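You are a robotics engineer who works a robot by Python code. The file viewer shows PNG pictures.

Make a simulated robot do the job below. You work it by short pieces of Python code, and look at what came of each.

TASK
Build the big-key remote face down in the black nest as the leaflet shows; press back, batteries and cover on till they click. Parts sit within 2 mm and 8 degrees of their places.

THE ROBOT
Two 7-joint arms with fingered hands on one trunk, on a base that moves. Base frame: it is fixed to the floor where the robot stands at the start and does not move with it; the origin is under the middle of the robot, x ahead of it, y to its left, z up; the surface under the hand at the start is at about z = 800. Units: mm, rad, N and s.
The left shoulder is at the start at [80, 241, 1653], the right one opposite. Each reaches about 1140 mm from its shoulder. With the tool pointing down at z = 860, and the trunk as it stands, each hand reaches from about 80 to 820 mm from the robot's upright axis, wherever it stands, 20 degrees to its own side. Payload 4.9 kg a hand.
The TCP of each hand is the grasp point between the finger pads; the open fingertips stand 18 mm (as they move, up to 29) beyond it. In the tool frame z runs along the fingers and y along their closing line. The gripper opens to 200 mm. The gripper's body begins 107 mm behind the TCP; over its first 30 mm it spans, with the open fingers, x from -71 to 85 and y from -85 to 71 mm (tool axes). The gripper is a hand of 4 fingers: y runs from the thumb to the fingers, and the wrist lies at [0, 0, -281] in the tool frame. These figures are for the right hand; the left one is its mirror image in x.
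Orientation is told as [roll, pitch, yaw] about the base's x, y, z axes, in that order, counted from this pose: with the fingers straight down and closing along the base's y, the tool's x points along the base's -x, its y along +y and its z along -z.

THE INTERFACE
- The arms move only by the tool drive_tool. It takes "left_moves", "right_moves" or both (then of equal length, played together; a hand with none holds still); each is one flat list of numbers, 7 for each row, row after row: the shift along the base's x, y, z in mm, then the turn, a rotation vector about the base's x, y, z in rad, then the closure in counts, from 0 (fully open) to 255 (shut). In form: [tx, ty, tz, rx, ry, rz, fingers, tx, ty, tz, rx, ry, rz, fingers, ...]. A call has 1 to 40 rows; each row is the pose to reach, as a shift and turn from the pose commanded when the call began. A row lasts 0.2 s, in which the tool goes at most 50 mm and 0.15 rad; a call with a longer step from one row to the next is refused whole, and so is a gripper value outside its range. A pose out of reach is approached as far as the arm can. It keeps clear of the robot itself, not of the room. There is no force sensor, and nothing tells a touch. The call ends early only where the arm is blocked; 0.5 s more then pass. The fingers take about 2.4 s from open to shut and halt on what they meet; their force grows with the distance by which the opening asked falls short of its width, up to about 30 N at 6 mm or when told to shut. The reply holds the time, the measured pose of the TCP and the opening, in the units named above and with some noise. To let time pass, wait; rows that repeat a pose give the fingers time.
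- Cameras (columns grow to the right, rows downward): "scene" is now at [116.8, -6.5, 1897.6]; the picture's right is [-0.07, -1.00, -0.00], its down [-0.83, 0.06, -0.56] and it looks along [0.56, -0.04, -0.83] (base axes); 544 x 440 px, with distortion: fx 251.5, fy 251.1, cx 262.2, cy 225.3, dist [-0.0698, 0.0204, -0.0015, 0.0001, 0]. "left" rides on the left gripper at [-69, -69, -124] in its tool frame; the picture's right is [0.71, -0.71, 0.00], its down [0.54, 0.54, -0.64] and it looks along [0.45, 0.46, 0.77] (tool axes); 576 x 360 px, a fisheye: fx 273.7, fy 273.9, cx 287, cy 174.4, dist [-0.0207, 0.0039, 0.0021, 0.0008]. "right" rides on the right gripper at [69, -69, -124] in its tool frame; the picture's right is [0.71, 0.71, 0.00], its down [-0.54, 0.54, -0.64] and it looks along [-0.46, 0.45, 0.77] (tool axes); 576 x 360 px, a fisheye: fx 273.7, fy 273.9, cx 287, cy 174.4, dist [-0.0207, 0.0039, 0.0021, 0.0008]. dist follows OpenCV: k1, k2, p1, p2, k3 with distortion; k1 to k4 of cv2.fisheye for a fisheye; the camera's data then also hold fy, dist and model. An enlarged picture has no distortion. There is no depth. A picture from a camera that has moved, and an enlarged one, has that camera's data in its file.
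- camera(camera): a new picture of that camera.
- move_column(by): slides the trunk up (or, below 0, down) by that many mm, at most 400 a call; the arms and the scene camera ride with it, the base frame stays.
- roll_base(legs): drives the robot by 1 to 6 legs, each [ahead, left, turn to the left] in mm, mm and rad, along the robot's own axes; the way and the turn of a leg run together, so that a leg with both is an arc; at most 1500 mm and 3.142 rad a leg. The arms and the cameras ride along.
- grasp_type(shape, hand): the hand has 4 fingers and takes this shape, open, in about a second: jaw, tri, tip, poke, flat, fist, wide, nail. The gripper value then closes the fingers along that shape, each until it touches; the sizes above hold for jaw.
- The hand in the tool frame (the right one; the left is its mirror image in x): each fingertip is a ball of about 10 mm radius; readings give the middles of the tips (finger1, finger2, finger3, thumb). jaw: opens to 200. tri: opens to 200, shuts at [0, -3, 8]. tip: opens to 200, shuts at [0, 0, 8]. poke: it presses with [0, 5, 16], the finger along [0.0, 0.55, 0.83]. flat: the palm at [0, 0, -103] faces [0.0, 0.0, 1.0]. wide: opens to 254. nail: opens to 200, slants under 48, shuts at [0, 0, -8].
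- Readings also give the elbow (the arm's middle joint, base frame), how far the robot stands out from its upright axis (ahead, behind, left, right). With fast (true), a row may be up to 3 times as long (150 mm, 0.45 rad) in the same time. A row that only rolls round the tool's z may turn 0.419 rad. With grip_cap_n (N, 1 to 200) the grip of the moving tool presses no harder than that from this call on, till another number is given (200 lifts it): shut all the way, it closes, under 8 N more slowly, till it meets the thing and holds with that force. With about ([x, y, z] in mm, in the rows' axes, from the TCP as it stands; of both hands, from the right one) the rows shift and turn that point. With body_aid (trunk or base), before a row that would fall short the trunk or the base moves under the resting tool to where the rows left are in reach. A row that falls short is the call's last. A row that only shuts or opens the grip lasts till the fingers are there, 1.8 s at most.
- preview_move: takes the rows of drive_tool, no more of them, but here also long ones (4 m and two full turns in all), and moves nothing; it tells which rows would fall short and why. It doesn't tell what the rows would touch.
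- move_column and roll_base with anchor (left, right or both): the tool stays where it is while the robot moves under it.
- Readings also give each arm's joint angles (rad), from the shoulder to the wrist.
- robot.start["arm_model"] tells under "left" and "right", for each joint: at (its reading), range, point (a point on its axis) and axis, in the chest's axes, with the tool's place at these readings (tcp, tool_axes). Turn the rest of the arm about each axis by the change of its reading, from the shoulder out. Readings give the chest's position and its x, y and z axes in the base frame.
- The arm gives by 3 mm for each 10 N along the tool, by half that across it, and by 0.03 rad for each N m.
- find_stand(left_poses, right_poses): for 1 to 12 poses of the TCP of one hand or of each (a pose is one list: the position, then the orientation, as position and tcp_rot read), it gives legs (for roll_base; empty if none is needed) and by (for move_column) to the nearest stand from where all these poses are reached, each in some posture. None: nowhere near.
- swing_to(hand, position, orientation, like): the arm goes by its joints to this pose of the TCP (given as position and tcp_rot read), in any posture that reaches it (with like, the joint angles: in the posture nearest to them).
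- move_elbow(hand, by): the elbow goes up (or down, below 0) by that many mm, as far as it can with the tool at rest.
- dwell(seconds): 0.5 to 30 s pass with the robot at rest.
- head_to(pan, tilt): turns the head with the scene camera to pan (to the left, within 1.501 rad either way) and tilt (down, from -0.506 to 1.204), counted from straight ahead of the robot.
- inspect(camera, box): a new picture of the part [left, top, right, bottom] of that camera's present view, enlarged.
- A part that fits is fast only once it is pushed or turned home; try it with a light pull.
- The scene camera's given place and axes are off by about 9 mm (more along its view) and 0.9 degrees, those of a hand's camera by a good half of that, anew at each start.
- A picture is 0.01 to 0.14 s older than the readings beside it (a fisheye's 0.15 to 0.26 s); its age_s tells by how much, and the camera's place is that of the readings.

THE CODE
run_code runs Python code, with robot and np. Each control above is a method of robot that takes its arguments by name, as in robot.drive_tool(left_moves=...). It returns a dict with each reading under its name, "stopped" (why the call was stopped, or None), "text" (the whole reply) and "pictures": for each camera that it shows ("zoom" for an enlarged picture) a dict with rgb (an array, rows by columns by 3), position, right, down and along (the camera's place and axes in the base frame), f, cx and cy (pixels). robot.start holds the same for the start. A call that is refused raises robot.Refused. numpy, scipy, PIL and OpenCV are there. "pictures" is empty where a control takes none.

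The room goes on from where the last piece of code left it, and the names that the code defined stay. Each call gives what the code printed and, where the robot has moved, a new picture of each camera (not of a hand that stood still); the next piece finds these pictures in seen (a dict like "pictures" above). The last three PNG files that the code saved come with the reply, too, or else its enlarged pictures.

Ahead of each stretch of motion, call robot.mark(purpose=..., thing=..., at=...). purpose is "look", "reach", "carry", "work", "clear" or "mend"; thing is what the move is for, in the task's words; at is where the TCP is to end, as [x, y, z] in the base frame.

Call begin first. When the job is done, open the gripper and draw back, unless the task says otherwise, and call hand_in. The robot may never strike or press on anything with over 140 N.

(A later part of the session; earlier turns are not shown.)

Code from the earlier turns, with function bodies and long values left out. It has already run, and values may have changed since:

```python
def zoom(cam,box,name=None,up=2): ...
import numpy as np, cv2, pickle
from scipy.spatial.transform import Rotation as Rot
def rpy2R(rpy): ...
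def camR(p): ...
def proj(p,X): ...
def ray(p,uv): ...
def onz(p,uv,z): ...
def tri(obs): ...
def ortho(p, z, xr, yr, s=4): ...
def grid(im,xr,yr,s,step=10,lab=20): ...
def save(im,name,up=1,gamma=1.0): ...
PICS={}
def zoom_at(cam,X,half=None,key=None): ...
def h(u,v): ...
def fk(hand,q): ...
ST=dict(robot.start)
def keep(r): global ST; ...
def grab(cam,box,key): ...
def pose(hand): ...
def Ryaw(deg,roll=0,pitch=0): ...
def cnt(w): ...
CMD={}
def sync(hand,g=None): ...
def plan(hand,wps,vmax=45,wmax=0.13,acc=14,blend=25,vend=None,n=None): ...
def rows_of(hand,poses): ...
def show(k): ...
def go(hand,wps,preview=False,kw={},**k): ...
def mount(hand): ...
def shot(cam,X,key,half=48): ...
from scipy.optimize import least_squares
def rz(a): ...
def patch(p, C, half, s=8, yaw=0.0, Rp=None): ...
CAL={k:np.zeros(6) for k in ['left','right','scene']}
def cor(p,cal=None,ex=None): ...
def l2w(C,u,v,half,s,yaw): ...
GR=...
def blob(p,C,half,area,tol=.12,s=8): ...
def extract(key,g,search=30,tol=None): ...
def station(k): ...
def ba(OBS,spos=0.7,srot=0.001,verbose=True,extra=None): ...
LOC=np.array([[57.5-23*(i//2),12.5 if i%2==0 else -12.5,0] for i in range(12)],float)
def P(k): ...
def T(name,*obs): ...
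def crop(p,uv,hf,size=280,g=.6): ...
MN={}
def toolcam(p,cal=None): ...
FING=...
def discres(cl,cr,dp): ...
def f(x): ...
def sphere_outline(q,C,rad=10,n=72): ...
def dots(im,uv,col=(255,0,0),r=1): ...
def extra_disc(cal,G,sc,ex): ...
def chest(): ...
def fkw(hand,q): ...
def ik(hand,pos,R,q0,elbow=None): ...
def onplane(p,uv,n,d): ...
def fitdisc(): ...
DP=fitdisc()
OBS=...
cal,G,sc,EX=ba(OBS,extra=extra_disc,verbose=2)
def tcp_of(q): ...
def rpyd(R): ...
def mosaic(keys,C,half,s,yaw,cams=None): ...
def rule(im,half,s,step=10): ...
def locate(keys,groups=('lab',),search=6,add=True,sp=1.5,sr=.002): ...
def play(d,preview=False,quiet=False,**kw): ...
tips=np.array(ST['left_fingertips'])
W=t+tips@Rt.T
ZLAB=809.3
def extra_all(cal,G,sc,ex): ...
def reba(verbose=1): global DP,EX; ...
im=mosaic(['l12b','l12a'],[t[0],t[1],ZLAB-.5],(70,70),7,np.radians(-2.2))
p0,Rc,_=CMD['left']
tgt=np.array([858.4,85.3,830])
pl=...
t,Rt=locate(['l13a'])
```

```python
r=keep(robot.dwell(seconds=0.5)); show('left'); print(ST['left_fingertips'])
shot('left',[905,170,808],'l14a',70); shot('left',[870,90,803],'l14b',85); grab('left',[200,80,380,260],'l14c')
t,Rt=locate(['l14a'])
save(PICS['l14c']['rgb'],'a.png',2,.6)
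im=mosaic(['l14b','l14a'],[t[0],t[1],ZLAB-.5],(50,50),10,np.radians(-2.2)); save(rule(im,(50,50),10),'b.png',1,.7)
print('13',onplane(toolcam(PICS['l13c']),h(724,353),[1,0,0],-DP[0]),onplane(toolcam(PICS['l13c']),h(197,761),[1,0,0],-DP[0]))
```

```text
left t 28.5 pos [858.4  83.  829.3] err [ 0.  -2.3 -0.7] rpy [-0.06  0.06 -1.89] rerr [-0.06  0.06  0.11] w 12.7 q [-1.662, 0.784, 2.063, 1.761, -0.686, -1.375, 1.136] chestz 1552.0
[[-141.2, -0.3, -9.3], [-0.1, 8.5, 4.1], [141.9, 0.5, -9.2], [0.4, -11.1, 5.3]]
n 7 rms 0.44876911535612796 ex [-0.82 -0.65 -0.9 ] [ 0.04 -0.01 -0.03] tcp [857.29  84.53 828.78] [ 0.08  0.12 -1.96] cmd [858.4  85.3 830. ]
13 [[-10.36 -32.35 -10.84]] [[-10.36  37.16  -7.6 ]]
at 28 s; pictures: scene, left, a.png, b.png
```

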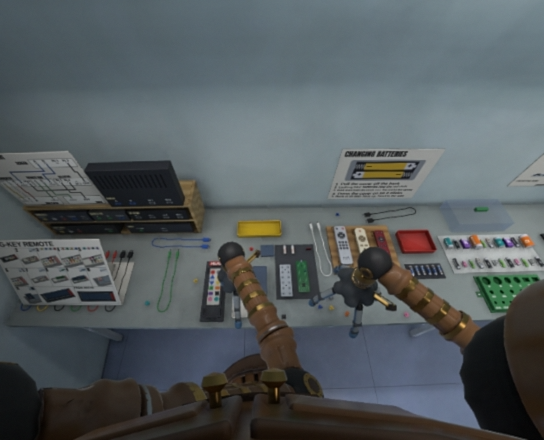

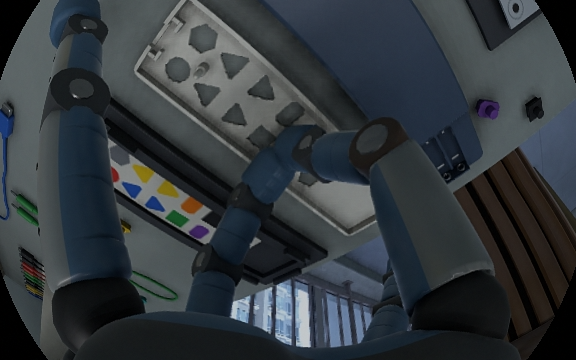

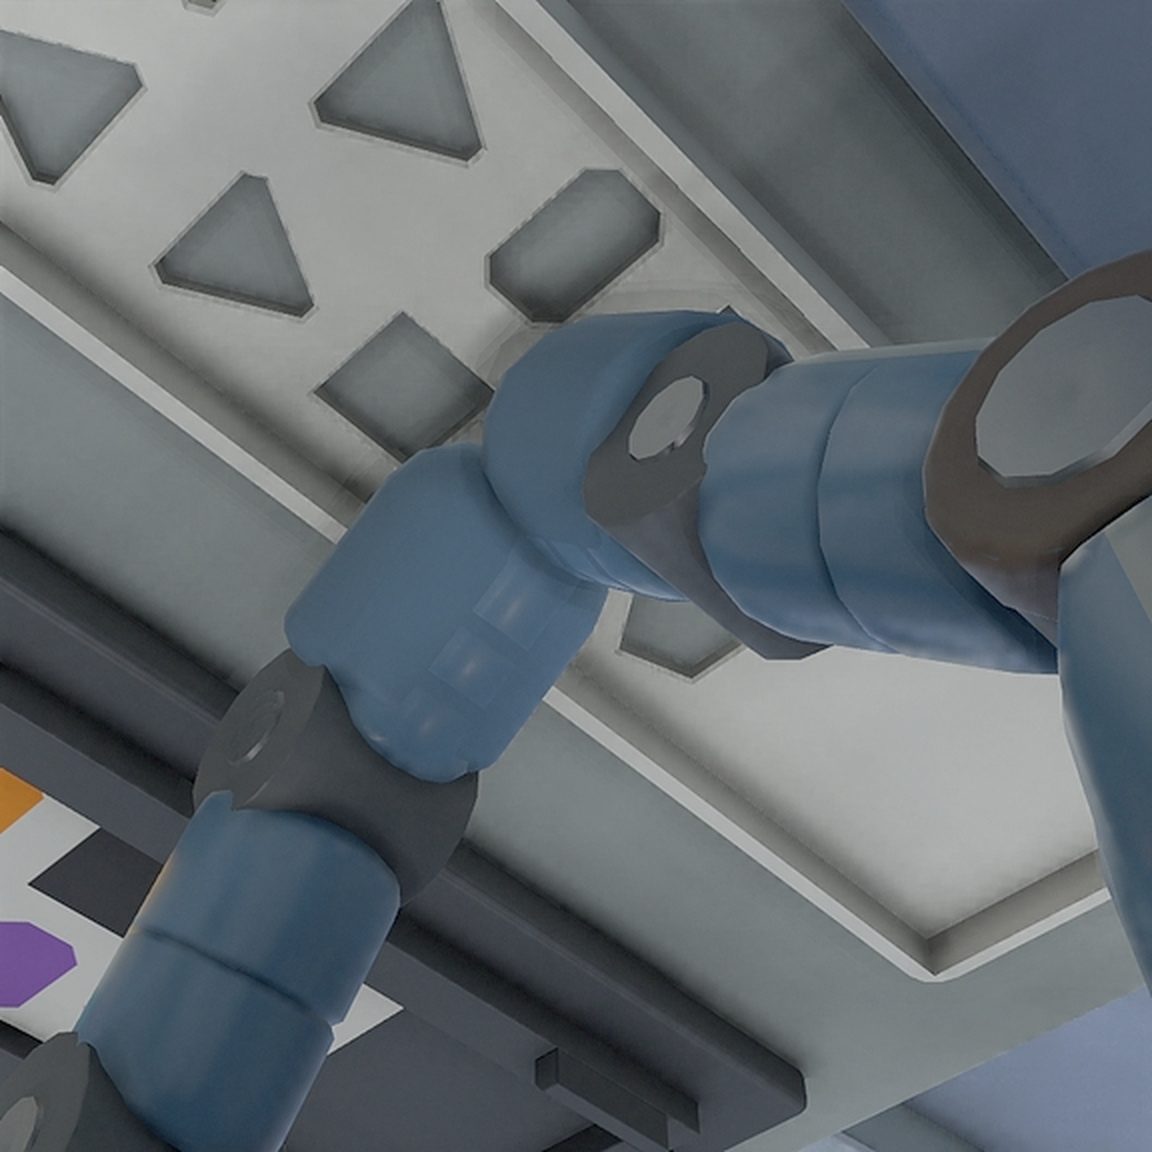

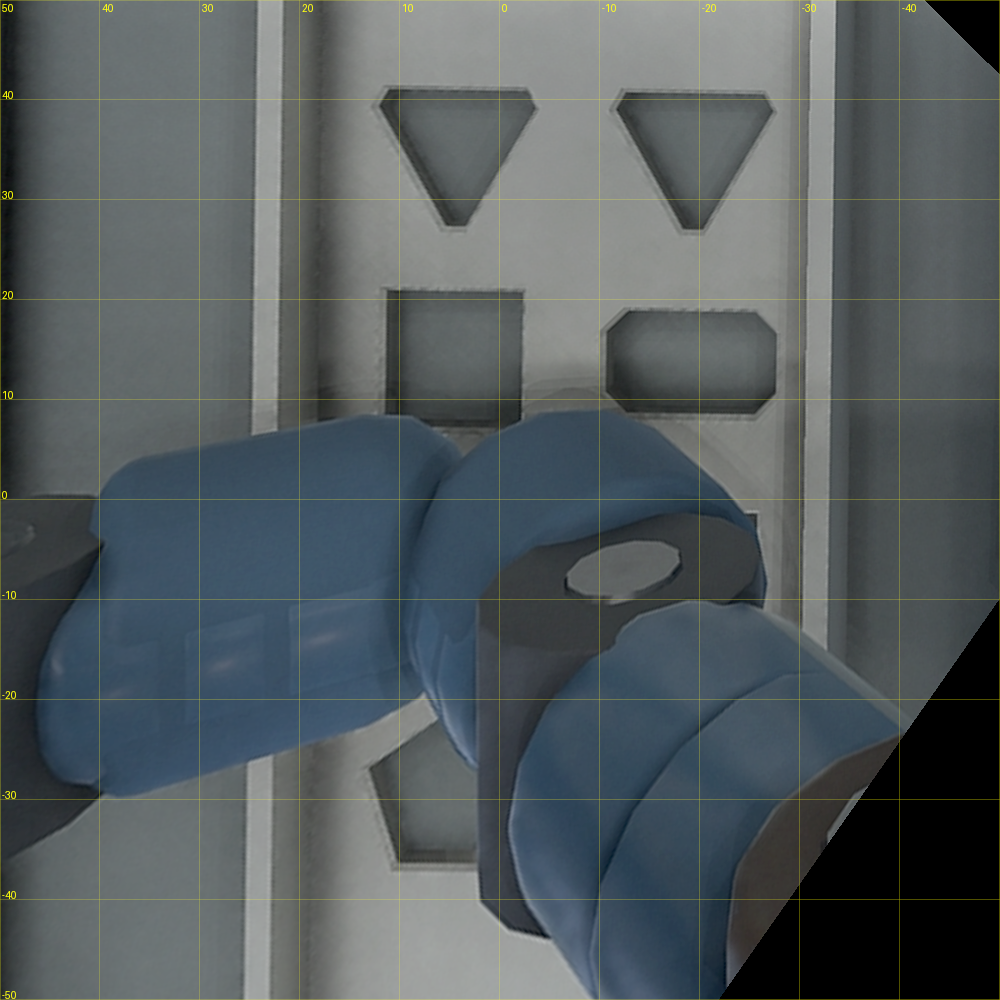

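```python
q=toolcam(PICS['l14c']); print(q['position'])
print('14',onplane(q,h(667,417),[1,0,0],-DP[0]),onplane(q,h(255,726),[1,0,0],-DP[0]))
for a,b,ua,ub in [('l7t','l7f',(273,291),(196,356)),('l5t','l5f',(262,248),(202,281))]:
    print(a,onplane(toolcam(PICS[a]),ua,[1,0,0],-DP[0]),onplane(toolcam(PICS[b]),ub,[1,0,0],-DP[0]))
im=(255*(PICS['l14c']['rgb']/255.)**.6).astype(np.uint8); im=cv2.resize(im,None,fx=2,fy=2,interpolation=cv2.INTER_CUBIC)
for C in [[0,8.5,4.1],[0,-11.1,5.3]]: dots(im,sphere_outline(q,np.array(C))*2+.5)
save(im,'a.png')
# side view of the spare finger in its own plane
t11,R11=tcp_of(P('l11a')); Rp=R11@np.array([[0,0,-1],[1,0,0],[0,-1,0.]]).T
ims=[]
for k,off in [('r11a',0),('r11a',-10.4)]:
    im,ok,A,B=patch(P(k),t11+R11@[-135,off,-25],(35,35),8,Rp=R11@np.array([[0,0,-1],[1,0,0],[0,1,0.]]).T)
    im=rule((255*(im/255.)**.6).astype(np.uint8),(35,35),8,5); cv2.circle(im,(int((35+11.3)*8),int((35+12)*8)),80,(255,0,0),1); ims.append(im)
save(np.hstack(ims),'b.png')
```

```text
[ -66.42  -69.98 -120.95]
14 [[-10.36 -26.1  -13.26]] [[-10.36  27.34  -9.69]]
l7t [[-10.36 -55.26 -12.44]] [[-10.36  62.42  -6.54]]
l5t [[-10.36 -58.13 -17.15]] [[-10.36  65.12  -9.34]]
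at 28 s; pictures: a.png, b.png
```

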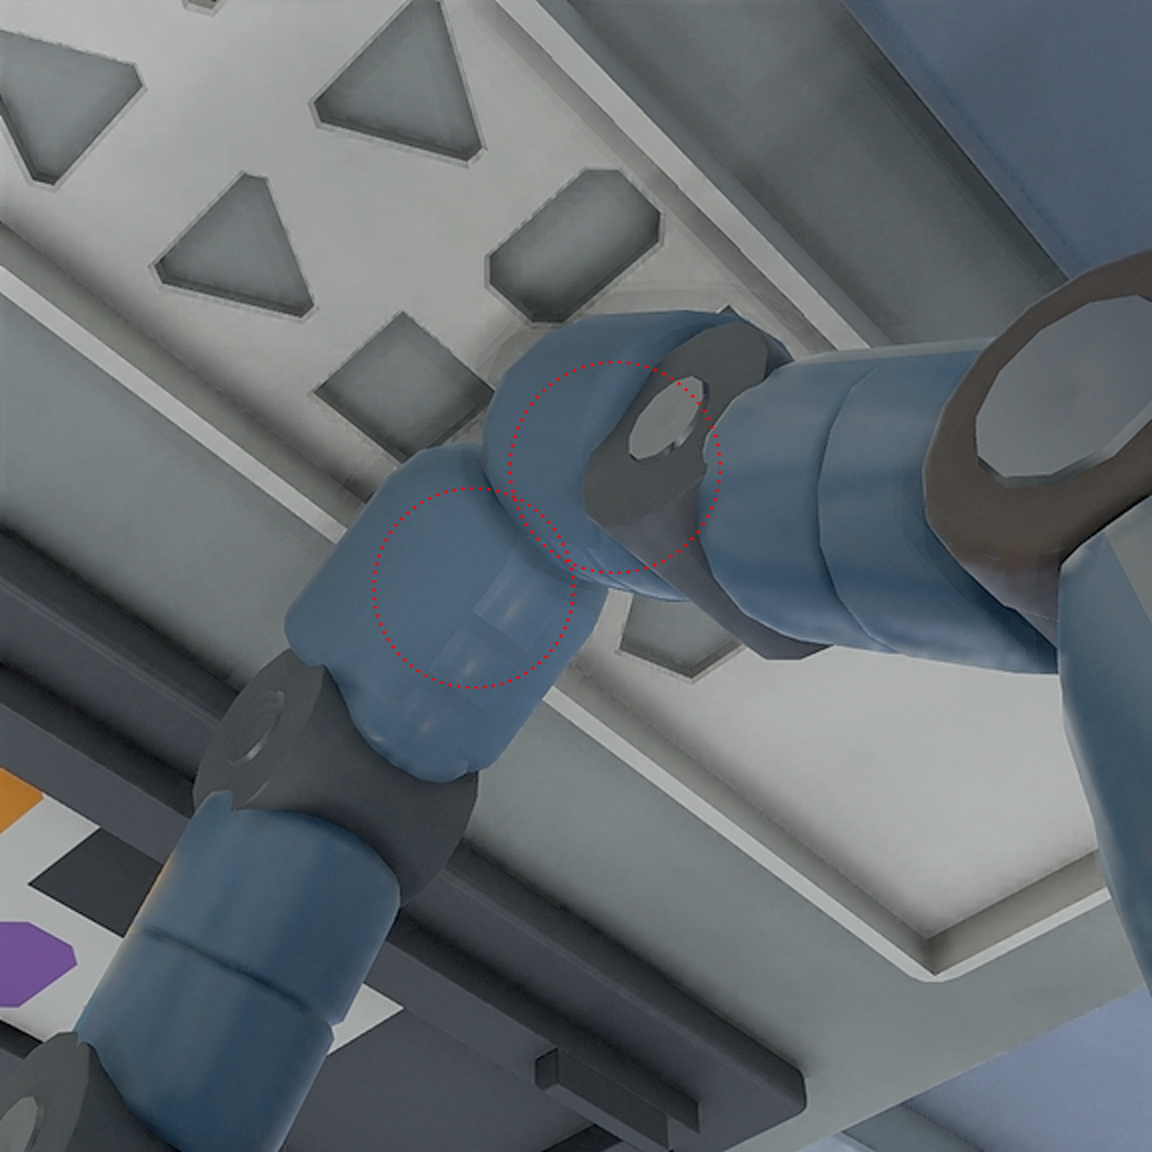

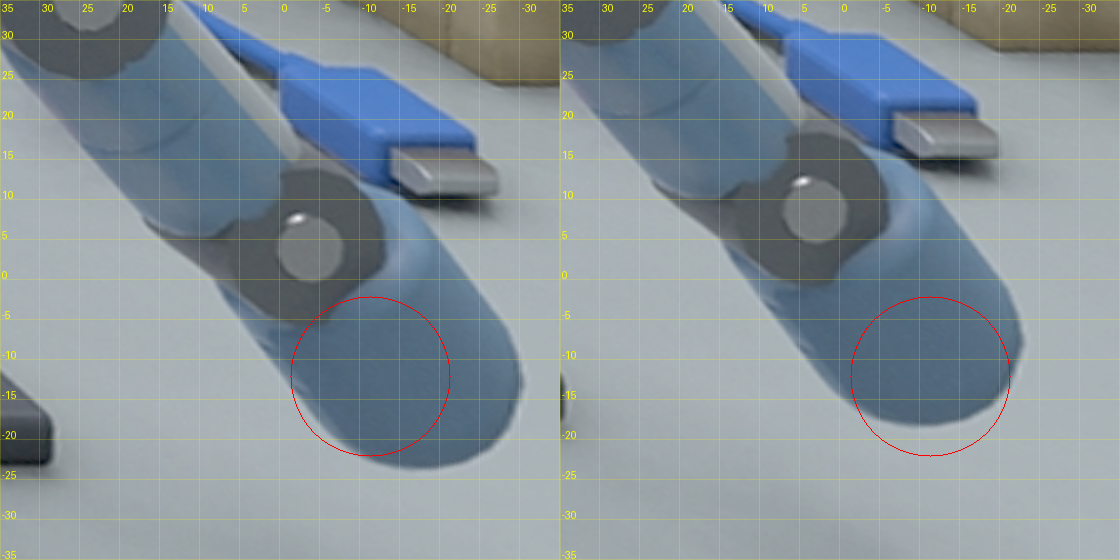

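```python
robot.mark(purpose='mend',thing='front shell',at=[859,81,829])
p0,Rc,_=CMD['left']; tgt=np.array([859.0,81.2,829.5])
pl=[(p0+[0,0,.5],Rc,cnt(20)),(p0+[.2,-1,.5],Rc,cnt(20)),(p0+[.4,-2.7,0],Rc,cnt(20)),(p0+[.6,-3.8,-.4],Rc,cnt(20)),(tgt,Rc,cnt(20))]
r=play({'left':pl})
shot('left',[905,170,808],'l15a',70); shot('left',[870,85,803],'l15b',85); grab('left',[220,100,340,220],'l15c')
t,Rt=locate(['l15a'])
q=toolcam(PICS['l15c']); im=cv2.resize((255*(PICS['l15c']['rgb']/255.)**.6).astype(np.uint8),None,fx=2,fy=2,interpolation=cv2.INTER_CUBIC)
for C in np.array(ST['left_fingertips'])[[1,3]]: dots(im,sphere_outline(q,C*[0,1,1])*2+.5)
dots(im,proj(q,[[0,0,z] for z in range(0,32,2)])*2+.5,(0,255,0),2)
save(im,'a.png')
im=mosaic(['l15b','l15a'],[t[0],t[1],ZLAB-.5],(50,50),10,np.radians(-2.2)); save(rule(im,(50,50),10),'b.png',1,.7)
```

```text
left t 30.0 pos [859.   80.7 829. ] err [ 0.  -0.5 -0.5] rpy [-0.06 -0.06 -1.89] rerr [-0.06 -0.06  0.11] w 19.7 q [-1.662, 0.787, 2.059, 1.756, -0.689, -1.372, 1.143] chestz 1552.1
  tips [[-145.4, 0.2, -13.3], [0.3, 20.0, 8.2], [146.5, 0.0, -12.4], [-0.1, -19.4, 8.6]]
n 8 rms 0.456933827698796 ex [-1.52 -0.15 -0.06] [ 0.07 -0.   -0.03] tcp [857.89  81.79 828.2 ] [ 0.13  0.15 -1.93] cmd [859.   81.2 829.5]
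at 30 s; pictures: scene, left, a.png, b.png
```

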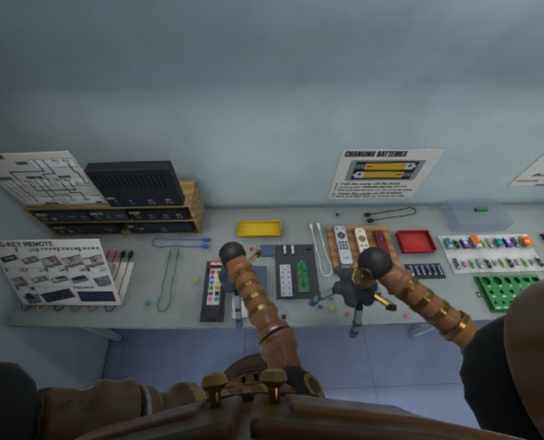

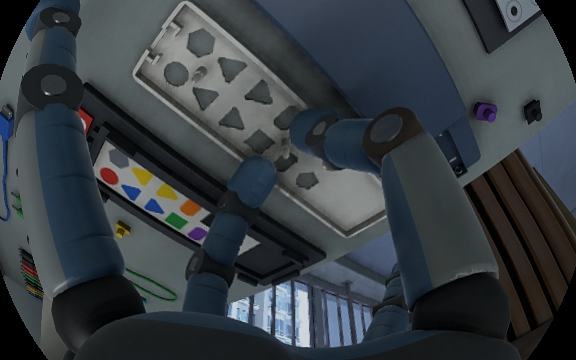

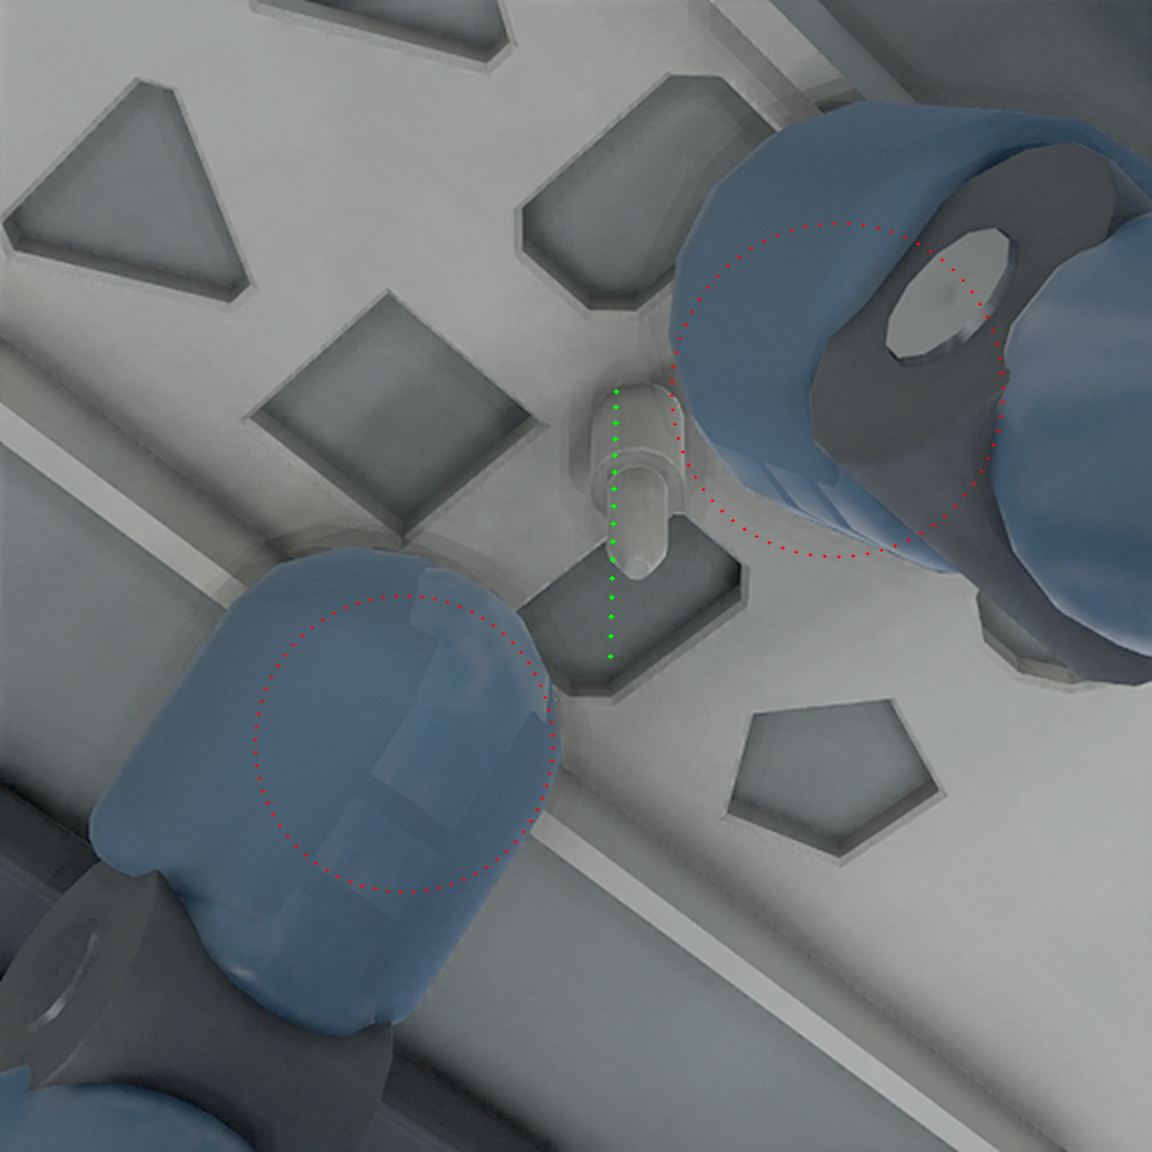

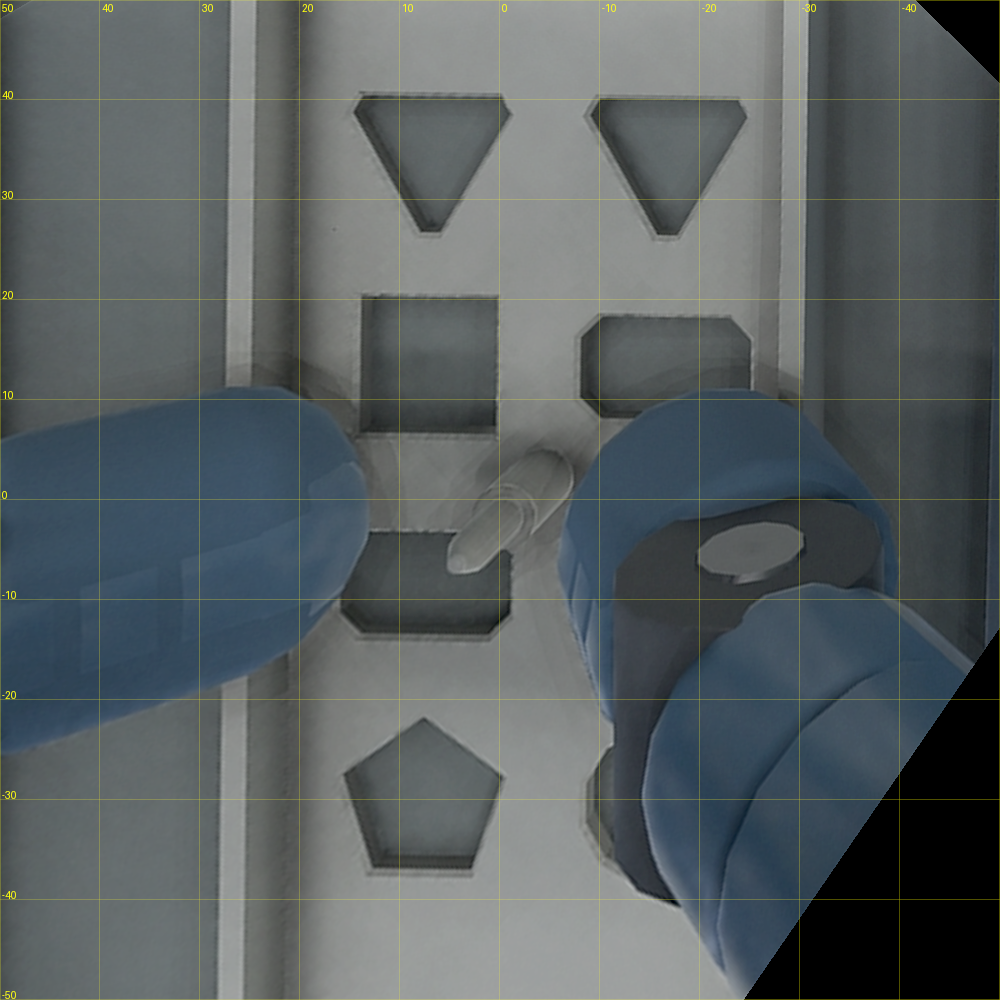

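```python
shot('scene',[800,140,830],'s15',45); shot('scene',[870,-100,815],'s15m',45)
def locate2(keys,groups=('lab',),search=6,add=True,sp=1.5,sr=.002):
    o=[x for k in keys for g in groups for x in extract(k,g,search)]
    def f(e):
        return np.r_[np.concatenate([(proj(cor(PICS[k],ex=e),GR[g]['C']+rz(GR[g]['yaw'])@LOC[i])[0]-uv)/.3 for k,g,i,uv in o]),e[:3]/sp,e[3:]/sr]
    r=least_squares(f,np.zeros(6),loss='soft_l1',f_scale=2.,x_scale='jac'); EX[station(keys[0])]=r.x
    if add: OBS.extend(o)
    print([(k,g,i) for k,g,i,_ in o],r.x[:3],np.degrees(r.x[3:]))
locate2(['s15','s15m'],('lab','mat'))
t,Rt=tcp_of(P('l15a'))
im=cv2.resize((255*(PICS['s15']['rgb']/255.)**.7).astype(np.uint8),None,fx=2,fy=2,interpolation=cv2.INTER_CUBIC)
line=np.array([[146+8,0,-13-8]])+np.linspace(0,1,25)[:,None]*np.array([[-85,0,-100]])
dots(im,proj(P('s15'),t+line@Rt.T)*2+.5,(255,0,0),1.2)
save(im,'a.png')
```

```text
[('s15', 'lab', 0), ('s15', 'lab', 2), ('s15', 'lab', 4), ('s15', 'lab', 5), ('s15', 'lab', 6), ('s15', 'lab', 7), ('s15', 'lab', 8), ('s15', 'lab', 9), ('s15', 'lab', 10), ('s15', 'lab', 11), ('s15m', 'mat', 0), ('s15m', 'mat', 1), ('s15m', 'mat', 2), ('s15m', 'mat', 3), ('s15m', 'mat', 4), ('s15m', 'mat', 5), ('s15m', 'mat', 6), ('s15m', 'mat', 7), ('s15m', 'mat', 8), ('s15m', 'mat', 9), ('s15m', 'mat', 10), ('s15m', 'mat', 11)] [ 1.36 -0.19 -2.43] [ 0.02  0.04 -0.07]
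at 30 s; pictures: a.png
```

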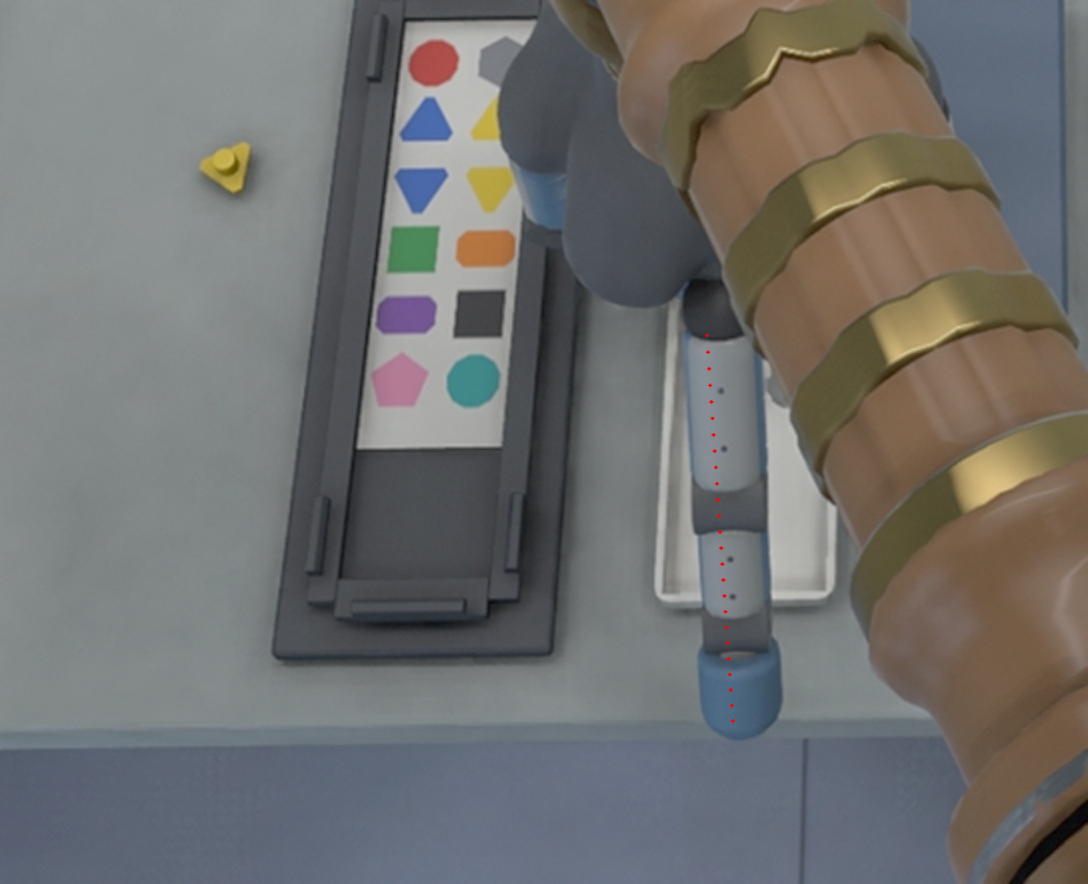

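```python
def campos(hand,cal): return MN[hand][0]+MN[hand][1]@cal[:3]
D0=np.array([105.3,10,-14,91.5,11,-53,.4])
def extra_all(cal,G,sc,ex):
    def g(d): return discres(cal['left'],cal['right'],d).ravel()
    d=D0.copy()
    for it in range(1):
        r0=g(d); J=np.array([(g(d+1e-3*e)-r0)/1e-3 for e in np.eye(7)]).T; r0=r0-J@np.linalg.lstsq(J,r0,rcond=None)[0]
    c=campos('left',cal['left'])
    return np.r_[r0,(sc-1)/0.0005,(c[1]+67.0)/.1,(c[2]+120.4)/.1]
def fitdisc():
    global D0
    D0=least_squares(lambda d:discres(CAL['left'],CAL['right'],d).ravel(),D0).x; return D0[1:]
reba(0); reba(2); print(D0,campos('left',CAL['left']),campos('right',CAL['right'])); ZLAB=GR['lab']['C'][2]
for a,b,ua,ub,ta,tb in [('l7t','l7f',(273,291),(196,356),(-41.2,8),(40.7,8)),('l5t','l5f',(262,248),(202,281),(-41.7,.7),(40,.8)),('l14c','l14c',h(667,417),h(255,726),(-11.1,5.3),(8.5,4.1)),('l15c','l15c',h(948,294),h(52,970),(-19.4,8.6),(20,8.2))]:
    A=onplane(toolcam(PICS[a]),ua,[1,0,0],-DP[0])[0][1:]-ta; B=onplane(toolcam(PICS[b]),ub,[1,0,0],-DP[0])[0][1:]-tb
    print(a,A,np.linalg.norm(A).round(1),np.degrees(np.arctan2(-A[0],-A[1])).round(),B,np.linalg.norm(B).round(1),np.degrees(np.arctan2(B[0],-B[1])).round())
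print('jaw L',np.hypot(110-D0[0],8-D0[2]))
t,Rt=tcp_of(P('l15a')); print(t)
q=toolcam(PICS['l15c']); im=cv2.resize((255*(PICS['l15c']['rgb']/255.)**.6).astype(np.uint8),None,fx=2,fy=2,interpolation=cv2.INTER_CUBIC)
for C in np.array(ST['left_fingertips'])[[1,3]]: dots(im,sphere_outline(q,C*[0,1,1])*2+.5)
dots(im,proj(q,[[0,0,z] for z in range(0,32,2)])*2+.5,(0,255,0),2)
save(im,'a.png',.7)
ims=[]
for i in range(4):
    k='ljaw%d'%i; im=(255*(PICS[k]['rgb']/255.)**.6).astype(np.uint8)
    ims.append(dots(im,sphere_outline(toolcam(PICS[k]),np.r_[np.array(FING[k][0])*110.,8.])))
save(np.vstack([np.hstack(ims[:2]),np.hstack(ims[2:])]),'b.png',.8)
t11,R11=tcp_of(P('l11a')); im=(255*(PICS['r11a']['rgb']/255.)**.6).astype(np.uint8); dots(im,sphere_outline(P('r11a'),t11+R11@[-146.2,0,-13],n=30),r=.6); save(im[190:350,180:340],'c.png',4)
```

```text
cost 189.91716070175494 n 429 pitch [22.01 23.99] [0.01 0.01]
left [2.13 2.04 5.58] [-0.04 -0.16 -0.16] sd [0.16 0.17 0.15] [0.05 0.05 0.04]
right [-3.03 -1.62  6.03] [ 0.23 -0.2  -0.25] sd [0.14 0.23 0.19] [0.04 0.04 0.03]
scene [0.53 7.7  7.94] [ 0.21 -0.59  0.13] sd [1.93 2.14 1.07] [0.1  0.09 0.05]
lab [884.51 188.37 809.24] -3.2334437348628855 sd [0.29 0.33 0.37]
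mat [ 886.61 -103.41  810.5 ] -3.1951052353033322 sd [0.3  0.35 0.37]
{'s0a': 0.18, 's0b': 0.14, 'r0b': 0.09, 'r0c': 0.13, 'r0d': 0.41, 'r0e': 0.2, 'r0h': 0.18, 's0d': 0.2, 'r1b': 0.07, 'r1c': 0.17, 'r1d': 0.39, 's1a': 0.14, 's1b': 0.05, 's2a': 0.17, 's2b': 0.04, 's2e': 0.27, 'r2a': 0.33, 'r2b': 0.35, 'r2c': 0.27, 'l3a': 0.21, 'r3a': 0.17, 'r3b': 0.37, 'r3d': 0.28, 's3a': 0.06, 'l4a': 0.18, 'r4a': 0.1, 'r4b': 0.59, 'r4d': 0.14, 's4a': 0.07, 'l5a': 0.53, 'l5f': 1.42, 'l6a': 0.3, 'l7a': 0.33, 'l8a': 0.44, 'l9a': 0.44, 'r10c': 0.06, 'r10d': 0.26, 'l11a': 0.39, 'r11c': 0.07, 'r11d': 0.23, 'l12a': 0.51, 'l13a': 0.42, 'l14a': 0.42, 'l15a': 0.44, 's15': 0.21, 's15m': 0.05}
left [ 877.    92.6 1165.3] [ 1.32 -0.04 -1.06] [-0.01 -0.01 -0.01]
left [ 880.   93. 1064.] [-0.03 -0.28  0.73] [ 0.    0.02 -0.06]
left [920.   17.6 988.4] [0.1  0.36 1.46] [0.01 0.01 0.04]
left [921.3  17.7 954.9] [0.05 0.03 1.52] [ 0.02 -0.01  0.01]
left [921.9  16.1 949.1] [ 0.46  0.06 -0.73] [ 0.   -0.01  0.  ]
left [922.   18.9 945.4] [ 0.02 -0.47  0.15] [ 0.01 -0.03  0.02]
left [922.   19.2 945.7] [ 0.12 -0.3   0.05] [ 0.01 -0.03  0.02]
left [922.1  18.2 976.3] [-0.57  0.16  0.63] [ 0.   -0.02  0.03]
left [922.3  17.9 943.6] [0.25 0.24 0.78] [ 0.03 -0.02  0.01]
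left [924.5  13.4 953.3] [ 0.39 -0.55 -1.31] [ 0.01  0.   -0.02]
left [924.6  13.5 952.8] [ 0.66 -0.6  -0.42] [ 0.01 -0.01 -0.02]
left [926.   10.2 951.3] [-0.05 -0.05  0.44] [ 0.03  0.   -0.02]
right [ 334.5 -368.2 1162.3] [-0.16 -0.34  0.18] [ 0.01 -0.02 -0.01]
right [ 602.6 -386.9 1211.7] [ 0.02  1.28 -0.97] [-0.08 -0.02  0.06]
right [ 604.2 -387.  1210.5] [-1.55  0.43 -0.34] [-0.03  0.04 -0.05]
right [ 677.9 -353.5 1163.1] [ 1.24  0.77 -0.58] [ 0.02  0.03 -0.  ]
right [ 680.9 -351.3 1062.8] [-0.94 -0.47 -0.39] [-0.03  0.01  0.08]
right [ 680.9 -351.3 1062.9] [-0.87 -0.67 -0.38] [-0.02  0.01  0.09]
right [ 681.2 -353.  1063.2] [-0.49  0.63  0.61] [ 0.1  -0.03 -0.06]
scene [ 116.8   -6.5 1897.6] [-0.17  0.04  0.3 ] [ 0.   -0.01  0.  ]
scene [ 155.1   -7.1 1897.2] [-0.38  0.04  0.88] [ 0.01 -0.   -0.01]
scene [ 158.8   -4.  1897.2] [-0.08  0.06  0.31] [-0.   -0.01  0.01]
scene [ 497.9    8.6 1897.4] [ 0.27 -0.17 -0.19] [-0.01 -0.01  0.  ]
scene [ 500.9    8.9 1797.3] [ 0.08 -0.01 -0.37] [0.   0.01 0.  ]
scene [ 501.3    8.3 1796.8] [ 0.26  0.03 -1.16] [-0.    0.01 -0.01]
[105.19   9.95 -18.93  91.53  10.98 -57.94   0.27] [ -63.51  -67.05 -120.41] [  63.97  -69.16 -118.08]
l7t [-11.68 -24.5 ] 27.1 25.0 [ 19.07 -18.95] 26.9 45.0
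l5t [-13.93 -21.71] 25.8 33.0 [ 22.34 -14.43] 26.6 57.0
l14c [-13.87 -22.62] 26.5 32.0 [ 17.68 -18.04] 25.3 44.0
l15c [-13.95 -23.77] 27.6 30.0 [ 19.76 -18.13] 26.8 47.0
jaw L 27.351407898931875
[859.33  81.78 828.66]
at 30 s; pictures: a.png, b.png, c.png
```

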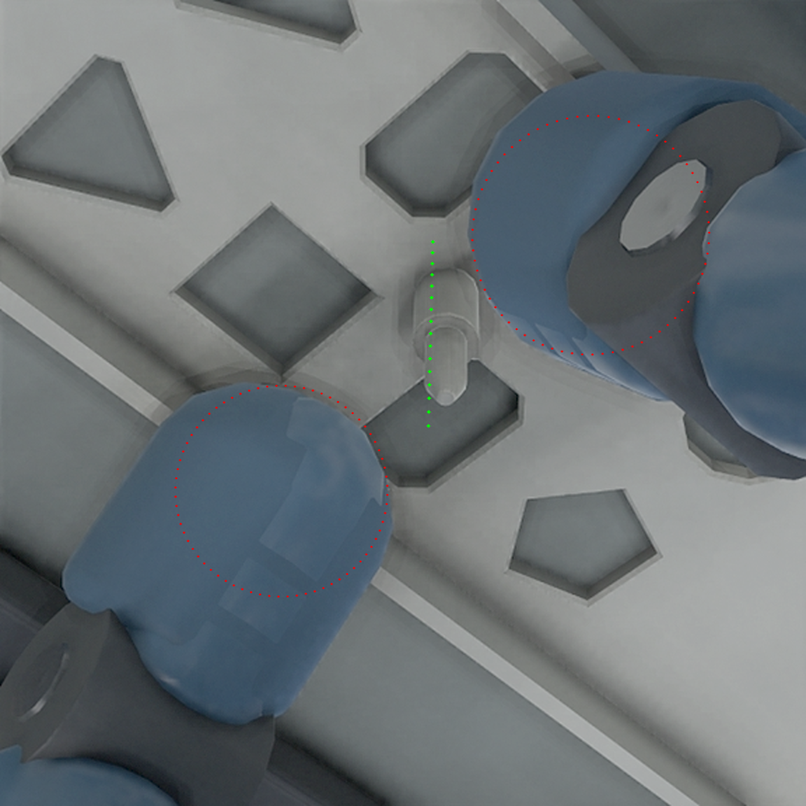

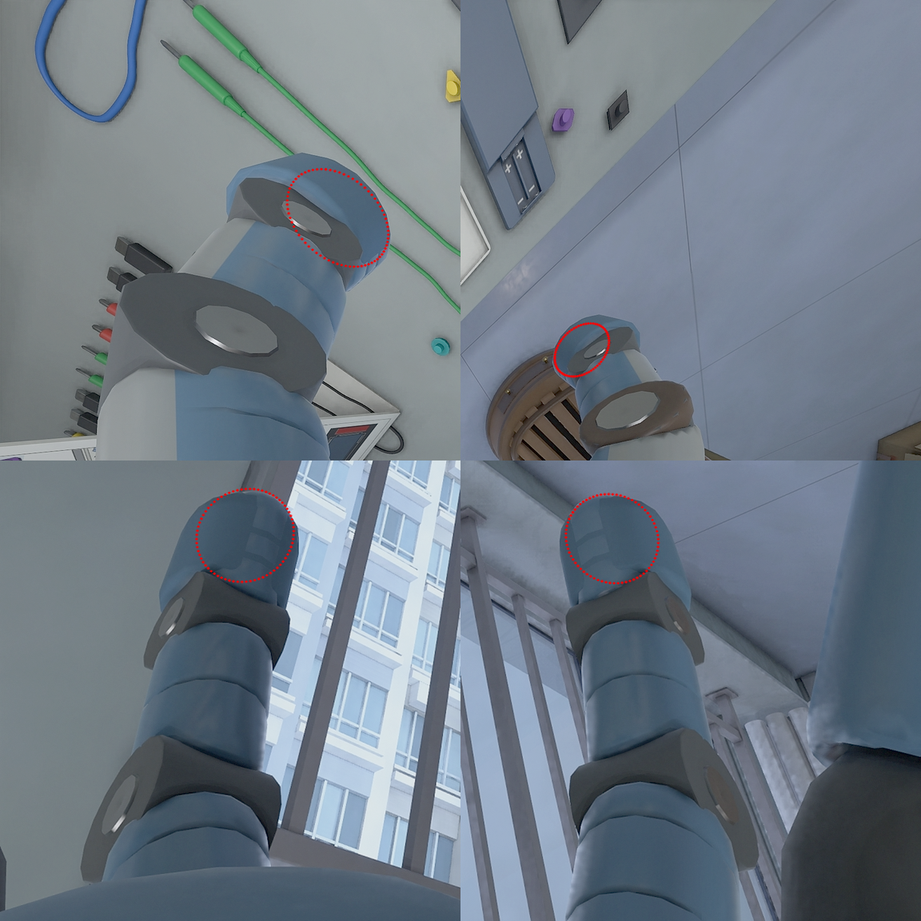

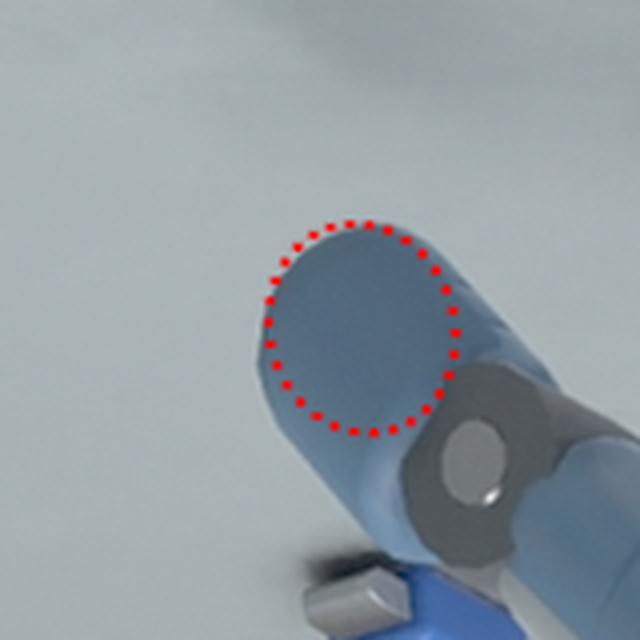

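```python
YAW=GR['lab']['yaw']
ZT=ZLAB-10
# hole centroids in the undisturbed view l5
Y=np.radians(-2.2); t5,_=tcp_of(P('l5a'))
C0=np.array([t5[0]+26.5,t5[1]+2.2,ZT+1.5])
im=mosaic(['l5b','l5c','l5d'],C0,(85,33),7,Y); save(rule(im,(85,33),7),'a.png',1,.8)
im=mosaic(['l4a','l3a'],GR['lab']['C'],(72,26),8,YAW); save(rule(im,(72,26),8),'b.png',1,.8)
print(C0)
```

```text
[881.06  92.44 800.74]
at 30 s; pictures: a.png, b.png
```

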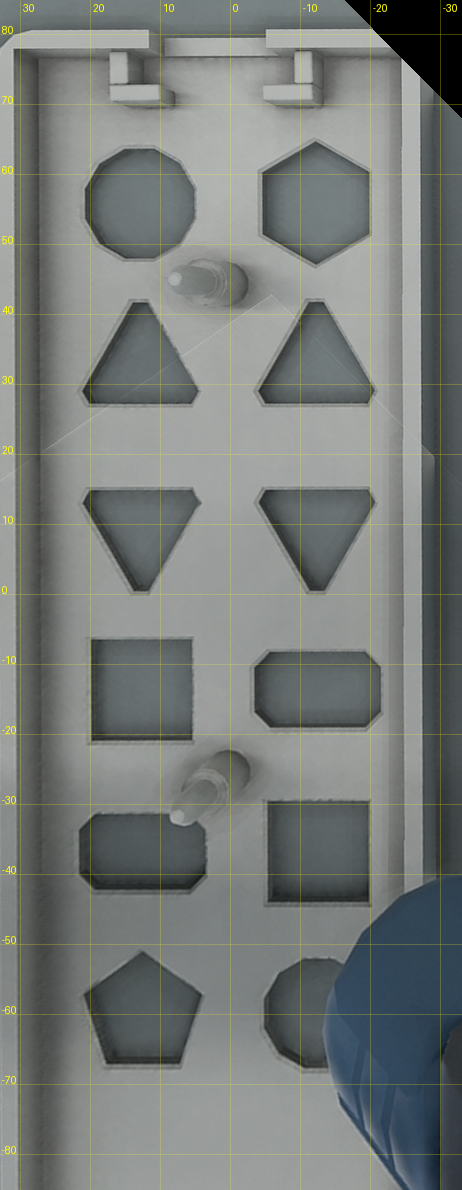

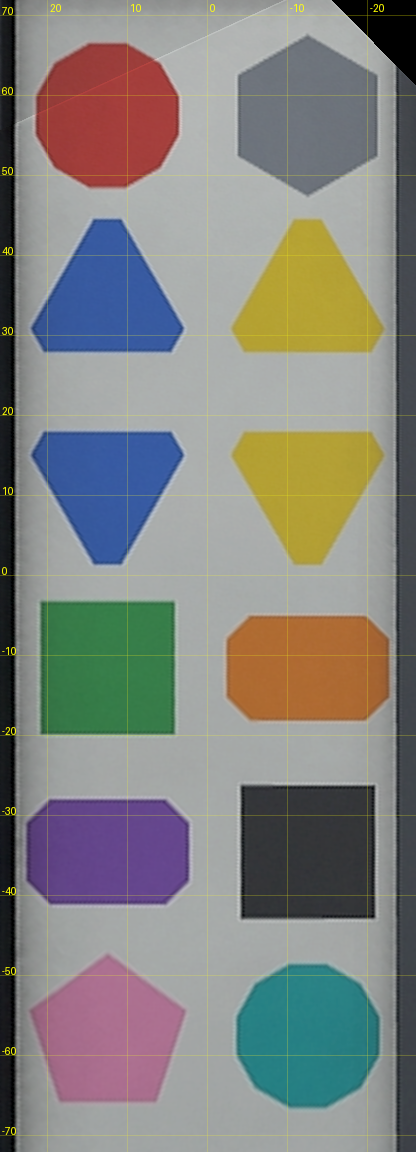

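```python
lib4=r'''
SUP={'round':[(a,9.0) for a in range(0,360,30)],'hex':[(a,8.7) for a in range(30,390,60)],
     'tri':[(a,10.0 if a%120==0 else 6.55) for a in range(0,360,60)],'sq':[(a,8.35) for a in range(0,360,90)],
     'obl':[(0,6.55),(45,9.72),(90,10.2),(135,9.72),(180,6.55),(225,9.72),(270,10.2),(315,9.72)],'pent':[(36+72*i,8.3) for i in range(5)]}
SYM={'round':30,'hex':60,'tri':120,'sq':90,'obl':180,'pent':72}
SOCK=[('round',0),('hex',0),('tri',0),('tri',0),('tri',180),('tri',180),('sq',0),('obl',0),('obl',0),('sq',0),('pent',0),('round',0)]
def poly(kind,off=0.,ang=0.,c=(0,0),z=0.):
    s=SUP[kind]; V=[]
    for (a,d),(b,e) in zip(s,s[1:]+s[:1]):
        a,b=np.radians([a+ang,b+ang]); V.append(np.r_[np.linalg.solve([[np.cos(a),np.sin(a)],[np.cos(b),np.sin(b)]],[d+off,e+off])+c[:2],z])
    return np.array(V)
def circ(r,c=(0,0),z=0.,n=24):
    t=np.linspace(0,2*np.pi,n,endpoint=False); return np.stack([c[0]+r*np.cos(t),c[1]+r*np.sin(t),np.full(n,z)],1)
def samp(V,step=1.0,closed=True,pol=0,trim=.12):
    """points, tangents, polarity (+1: brighter on the right of the way, i.e. outside a ccw loop)"""
    V=np.array(V,float); Pp=[];Tt=[]
    for a,b in zip(V,np.roll(V,-1,0) if closed else V[1:]):
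        L=np.linalg.norm(b-a); n=max(1,int(L*(1-2*trim)/step)); tt=trim+(1-2*trim)*(np.arange(n)+.5)/n
        Pp.append(a+np.outer(tt,b-a)); Tt.append(np.tile((b-a)/L,(n,1)))
    Pp=np.vstack(Pp); return np.c_[Pp,np.vstack(Tt),np.full(len(Pp),pol)]
def fingermask(q,X,tips,R,t,rad=14.5):
    """True where the sight line to X misses the pinch fingers (tool pose R,t in X's frame)"""
    ok=np.ones(len(X),bool); d=X-q['position']; D=np.linalg.norm(d,axis=1); d=d/D[:,None]
    for tip,sl,sg in [(tips[1],46,1),(tips[3],30,-1)]:
        a=np.array([0,tip[1],tip[2]]); b=a+27*np.array([0,sg*np.sin(np.radians(sl)),-np.cos(np.radians(sl))]); c=b+45*np.array([0,sg*.6,-.8])
        for pt,rr in [(a,11.5)]+[(a+(b-a)*s,rad) for s in (.2,.4,.7,1)]+[(b+(c-b)*s,rad) for s in (.25,.5,.75,1)]:
            v=t+R@pt-q['position']; al=d@v; ok&=~((np.linalg.norm(v-d*al[:,None],axis=1)<rr)&(al<D+5))
    return ok
def edgefit(cams,M,R,t,free=(0,1,5),search=(2.,1.,.5,.35),prior=None,mask=None,minc=2.0,sig=1.0):
    """refine the pose (R,t) of edge model M in cameras cams; free: x,y,z,rx,ry,rz (frame axes, about t)"""
    t=np.array(t,float); t0=t.copy(); Rs=R.copy(); free=list(free); F=[cv2.GaussianBlur(q['rgb'].astype(np.float32),(0,0),sig) for q in cams]
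    for sr in search:
        data=[]
        for q,f in zip(cams,F):
            X=t+M[:,:3]@R.T; Tn=M[:,3:6]@R.T; uv=proj(q,X); du=proj(q,X+.1*Tn)-uv; du/=np.linalg.norm(du,axis=1)[:,None]
            n=np.stack([-du[:,1],du[:,0]],1); out=proj(q,X+.1*np.cross(Tn,R[:,2]))-uv; n*=np.where((out*n).sum(1)<0,-1,1)[:,None]
            ppm=q['f']/((X-q['position'])@q['along']); H,W=f.shape[:2]; m=sr*np.abs(ppm)+4
            ok=(ppm>0)&(uv[:,0]>m)&(uv[:,0]<W-m)&(uv[:,1]>m)&(uv[:,1]<H-m)
            if mask: ok&=mask(q,X)
            if ok.sum()==0: continue
            idx=np.where(ok)[0]; K=int(np.ceil(max(2,sr*np.median(ppm[ok]))*2)); s=np.arange(-K-1,K+2)*.5
            G=uv[idx,None]+n[idx,None]*s[None,:,None]; prof=0
            for k in (-1.5,0,1.5):
                Gk=(G+du[idx,None]*k).astype(np.float32); prof=prof+cv2.remap(f,Gk[...,0],Gk[...,1],cv2.INTER_LINEAR)/3
            g=prof[:,2:]-prof[:,:-2]; pol=M[idx,6][:,None]
            sc=np.where(pol==0,np.linalg.norm(g,axis=2)/1.7,g.mean(2)*pol)*np.exp(-.5*(s[1:-1]/(K*.6))**2)
            j=sc.argmax(1); good=(j>0)&(j<sc.shape[1]-1)&(sc.max(1)>minc); j=np.clip(j,1,sc.shape[1]-2); ii=np.arange(len(j))
            a,b,c=sc[ii,j-1],sc[ii,j],sc[ii,j+1]; o=s[1:-1][j]+.5*np.clip(.5*(a-c)/(a-2*b+c-1e-9),-1,1)
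            data.append((q,idx[good],(uv[idx]+n[idx]*o[:,None])[good],n[idx][good],ppm[idx][good]))
        def upd(x):
            e=np.zeros(6); e[free]=x; return Rot.from_rotvec(e[3:]/50).as_matrix()@R,t+e[:3]
        def res(x):
            R2,t2=upd(x); r=[((proj(q,t2+M[i,:3]@R2.T)-e)*n).sum(1)/pp for q,i,e,n,pp in data if len(i)]
            if prior is not None: r.append(.1*np.r_[t2-t0,Rot.from_matrix(R2@Rs.T).as_rotvec()]/prior)
            return np.concatenate(r)
        r=least_squares(res,np.zeros(len(free)),loss='cauchy',f_scale=max(.08,sr*.2),diff_step=None,x_scale=1.); R,t=upd(r.x)
    N=sum(len(d[1]) for d in data); e=np.abs(r.fun[:N])
    return R,t,dict(n=N,med=round(float(np.median(e)),3),inl=round(float((e<.15).mean()),2))
def draw(q,M,R,t,up=2,g=.7,col=(255,0,0),im=None,r=.9):
    if im is None: im=cv2.resize((255*(q['rgb']/255.)**g).astype(np.uint8),None,fx=up,fy=up,interpolation=cv2.INTER_CUBIC)
    return dots(im,(proj(q,t+M[:,:3]@R.T)+.5)*up-.5,col,r)
def eul(R): return np.degrees(Rot.from_matrix(R).as_euler('xyz'))
'''
open('lib4.py','w').write(lib4); exec(lib4)
M_holes=np.vstack([samp(poly(k,-1.1,a,LOC[i],1.5),1.2,pol=1) for i,(k,a) in enumerate(SOCK)])
def rect(x0,x1,y0,y1,z): return np.array([[x0,y0,z],[x1,y0,z],[x1,y1,z],[x0,y1,z]],float)
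M_rim=np.vstack([samp(rect(-129.5,80.5,-29,29,10),3,pol=-1,trim=.08),samp(rect(-127,78,-26.5,26.5,10),3,pol=1,trim=.08)])
R,t,i=edgefit([P(k) for k in ['l5b','l5c']],M_holes,rz(Y),C0+[-2,0.2,-1.5],free=(0,1,2,5)); print(t,eul(R),i)
R2,t2,i=edgefit([P(k) for k in ['l5b','l5c','l5d']],M_rim,R,t,free=(0,1,2,5)); print(t2,eul(R2),i)
tt,Rt=tcp_of(P('l15a')); tips=np.array(ST['left_fingertips'])
R,t,i=edgefit([P(k) for k in ['l15b','l15c']],M_holes,rz(np.radians(-2.6)),[879.6,82.5,ZT],free=(0,1,2,5),mask=lambda q,X:fingermask(q,X,tips,Rt,tt)); print(t,eul(R),i)
print('pin',t+R@[-23,0,15],'tcp',tt)
save(draw(P('l15b'),np.vstack([M_holes,M_rim]),R,t),'a.png')
```

```text
[879.36  92.28 800.3 ] [ 0.    0.   -1.99] {'n': 487, 'med': 0.021, 'inl': 0.99}
[879.4   92.33 798.83] [ 0.    0.   -1.99] {'n': 343, 'med': 0.013, 'inl': 0.99}
[878.47  82.75 799.57] [ 0.    0.   -2.92] {'n': 381, 'med': 0.035, 'inl': 0.99}
pin [855.5   83.92 814.57] tcp [859.33  81.78 828.66]
at 30 s; pictures: a.png
```

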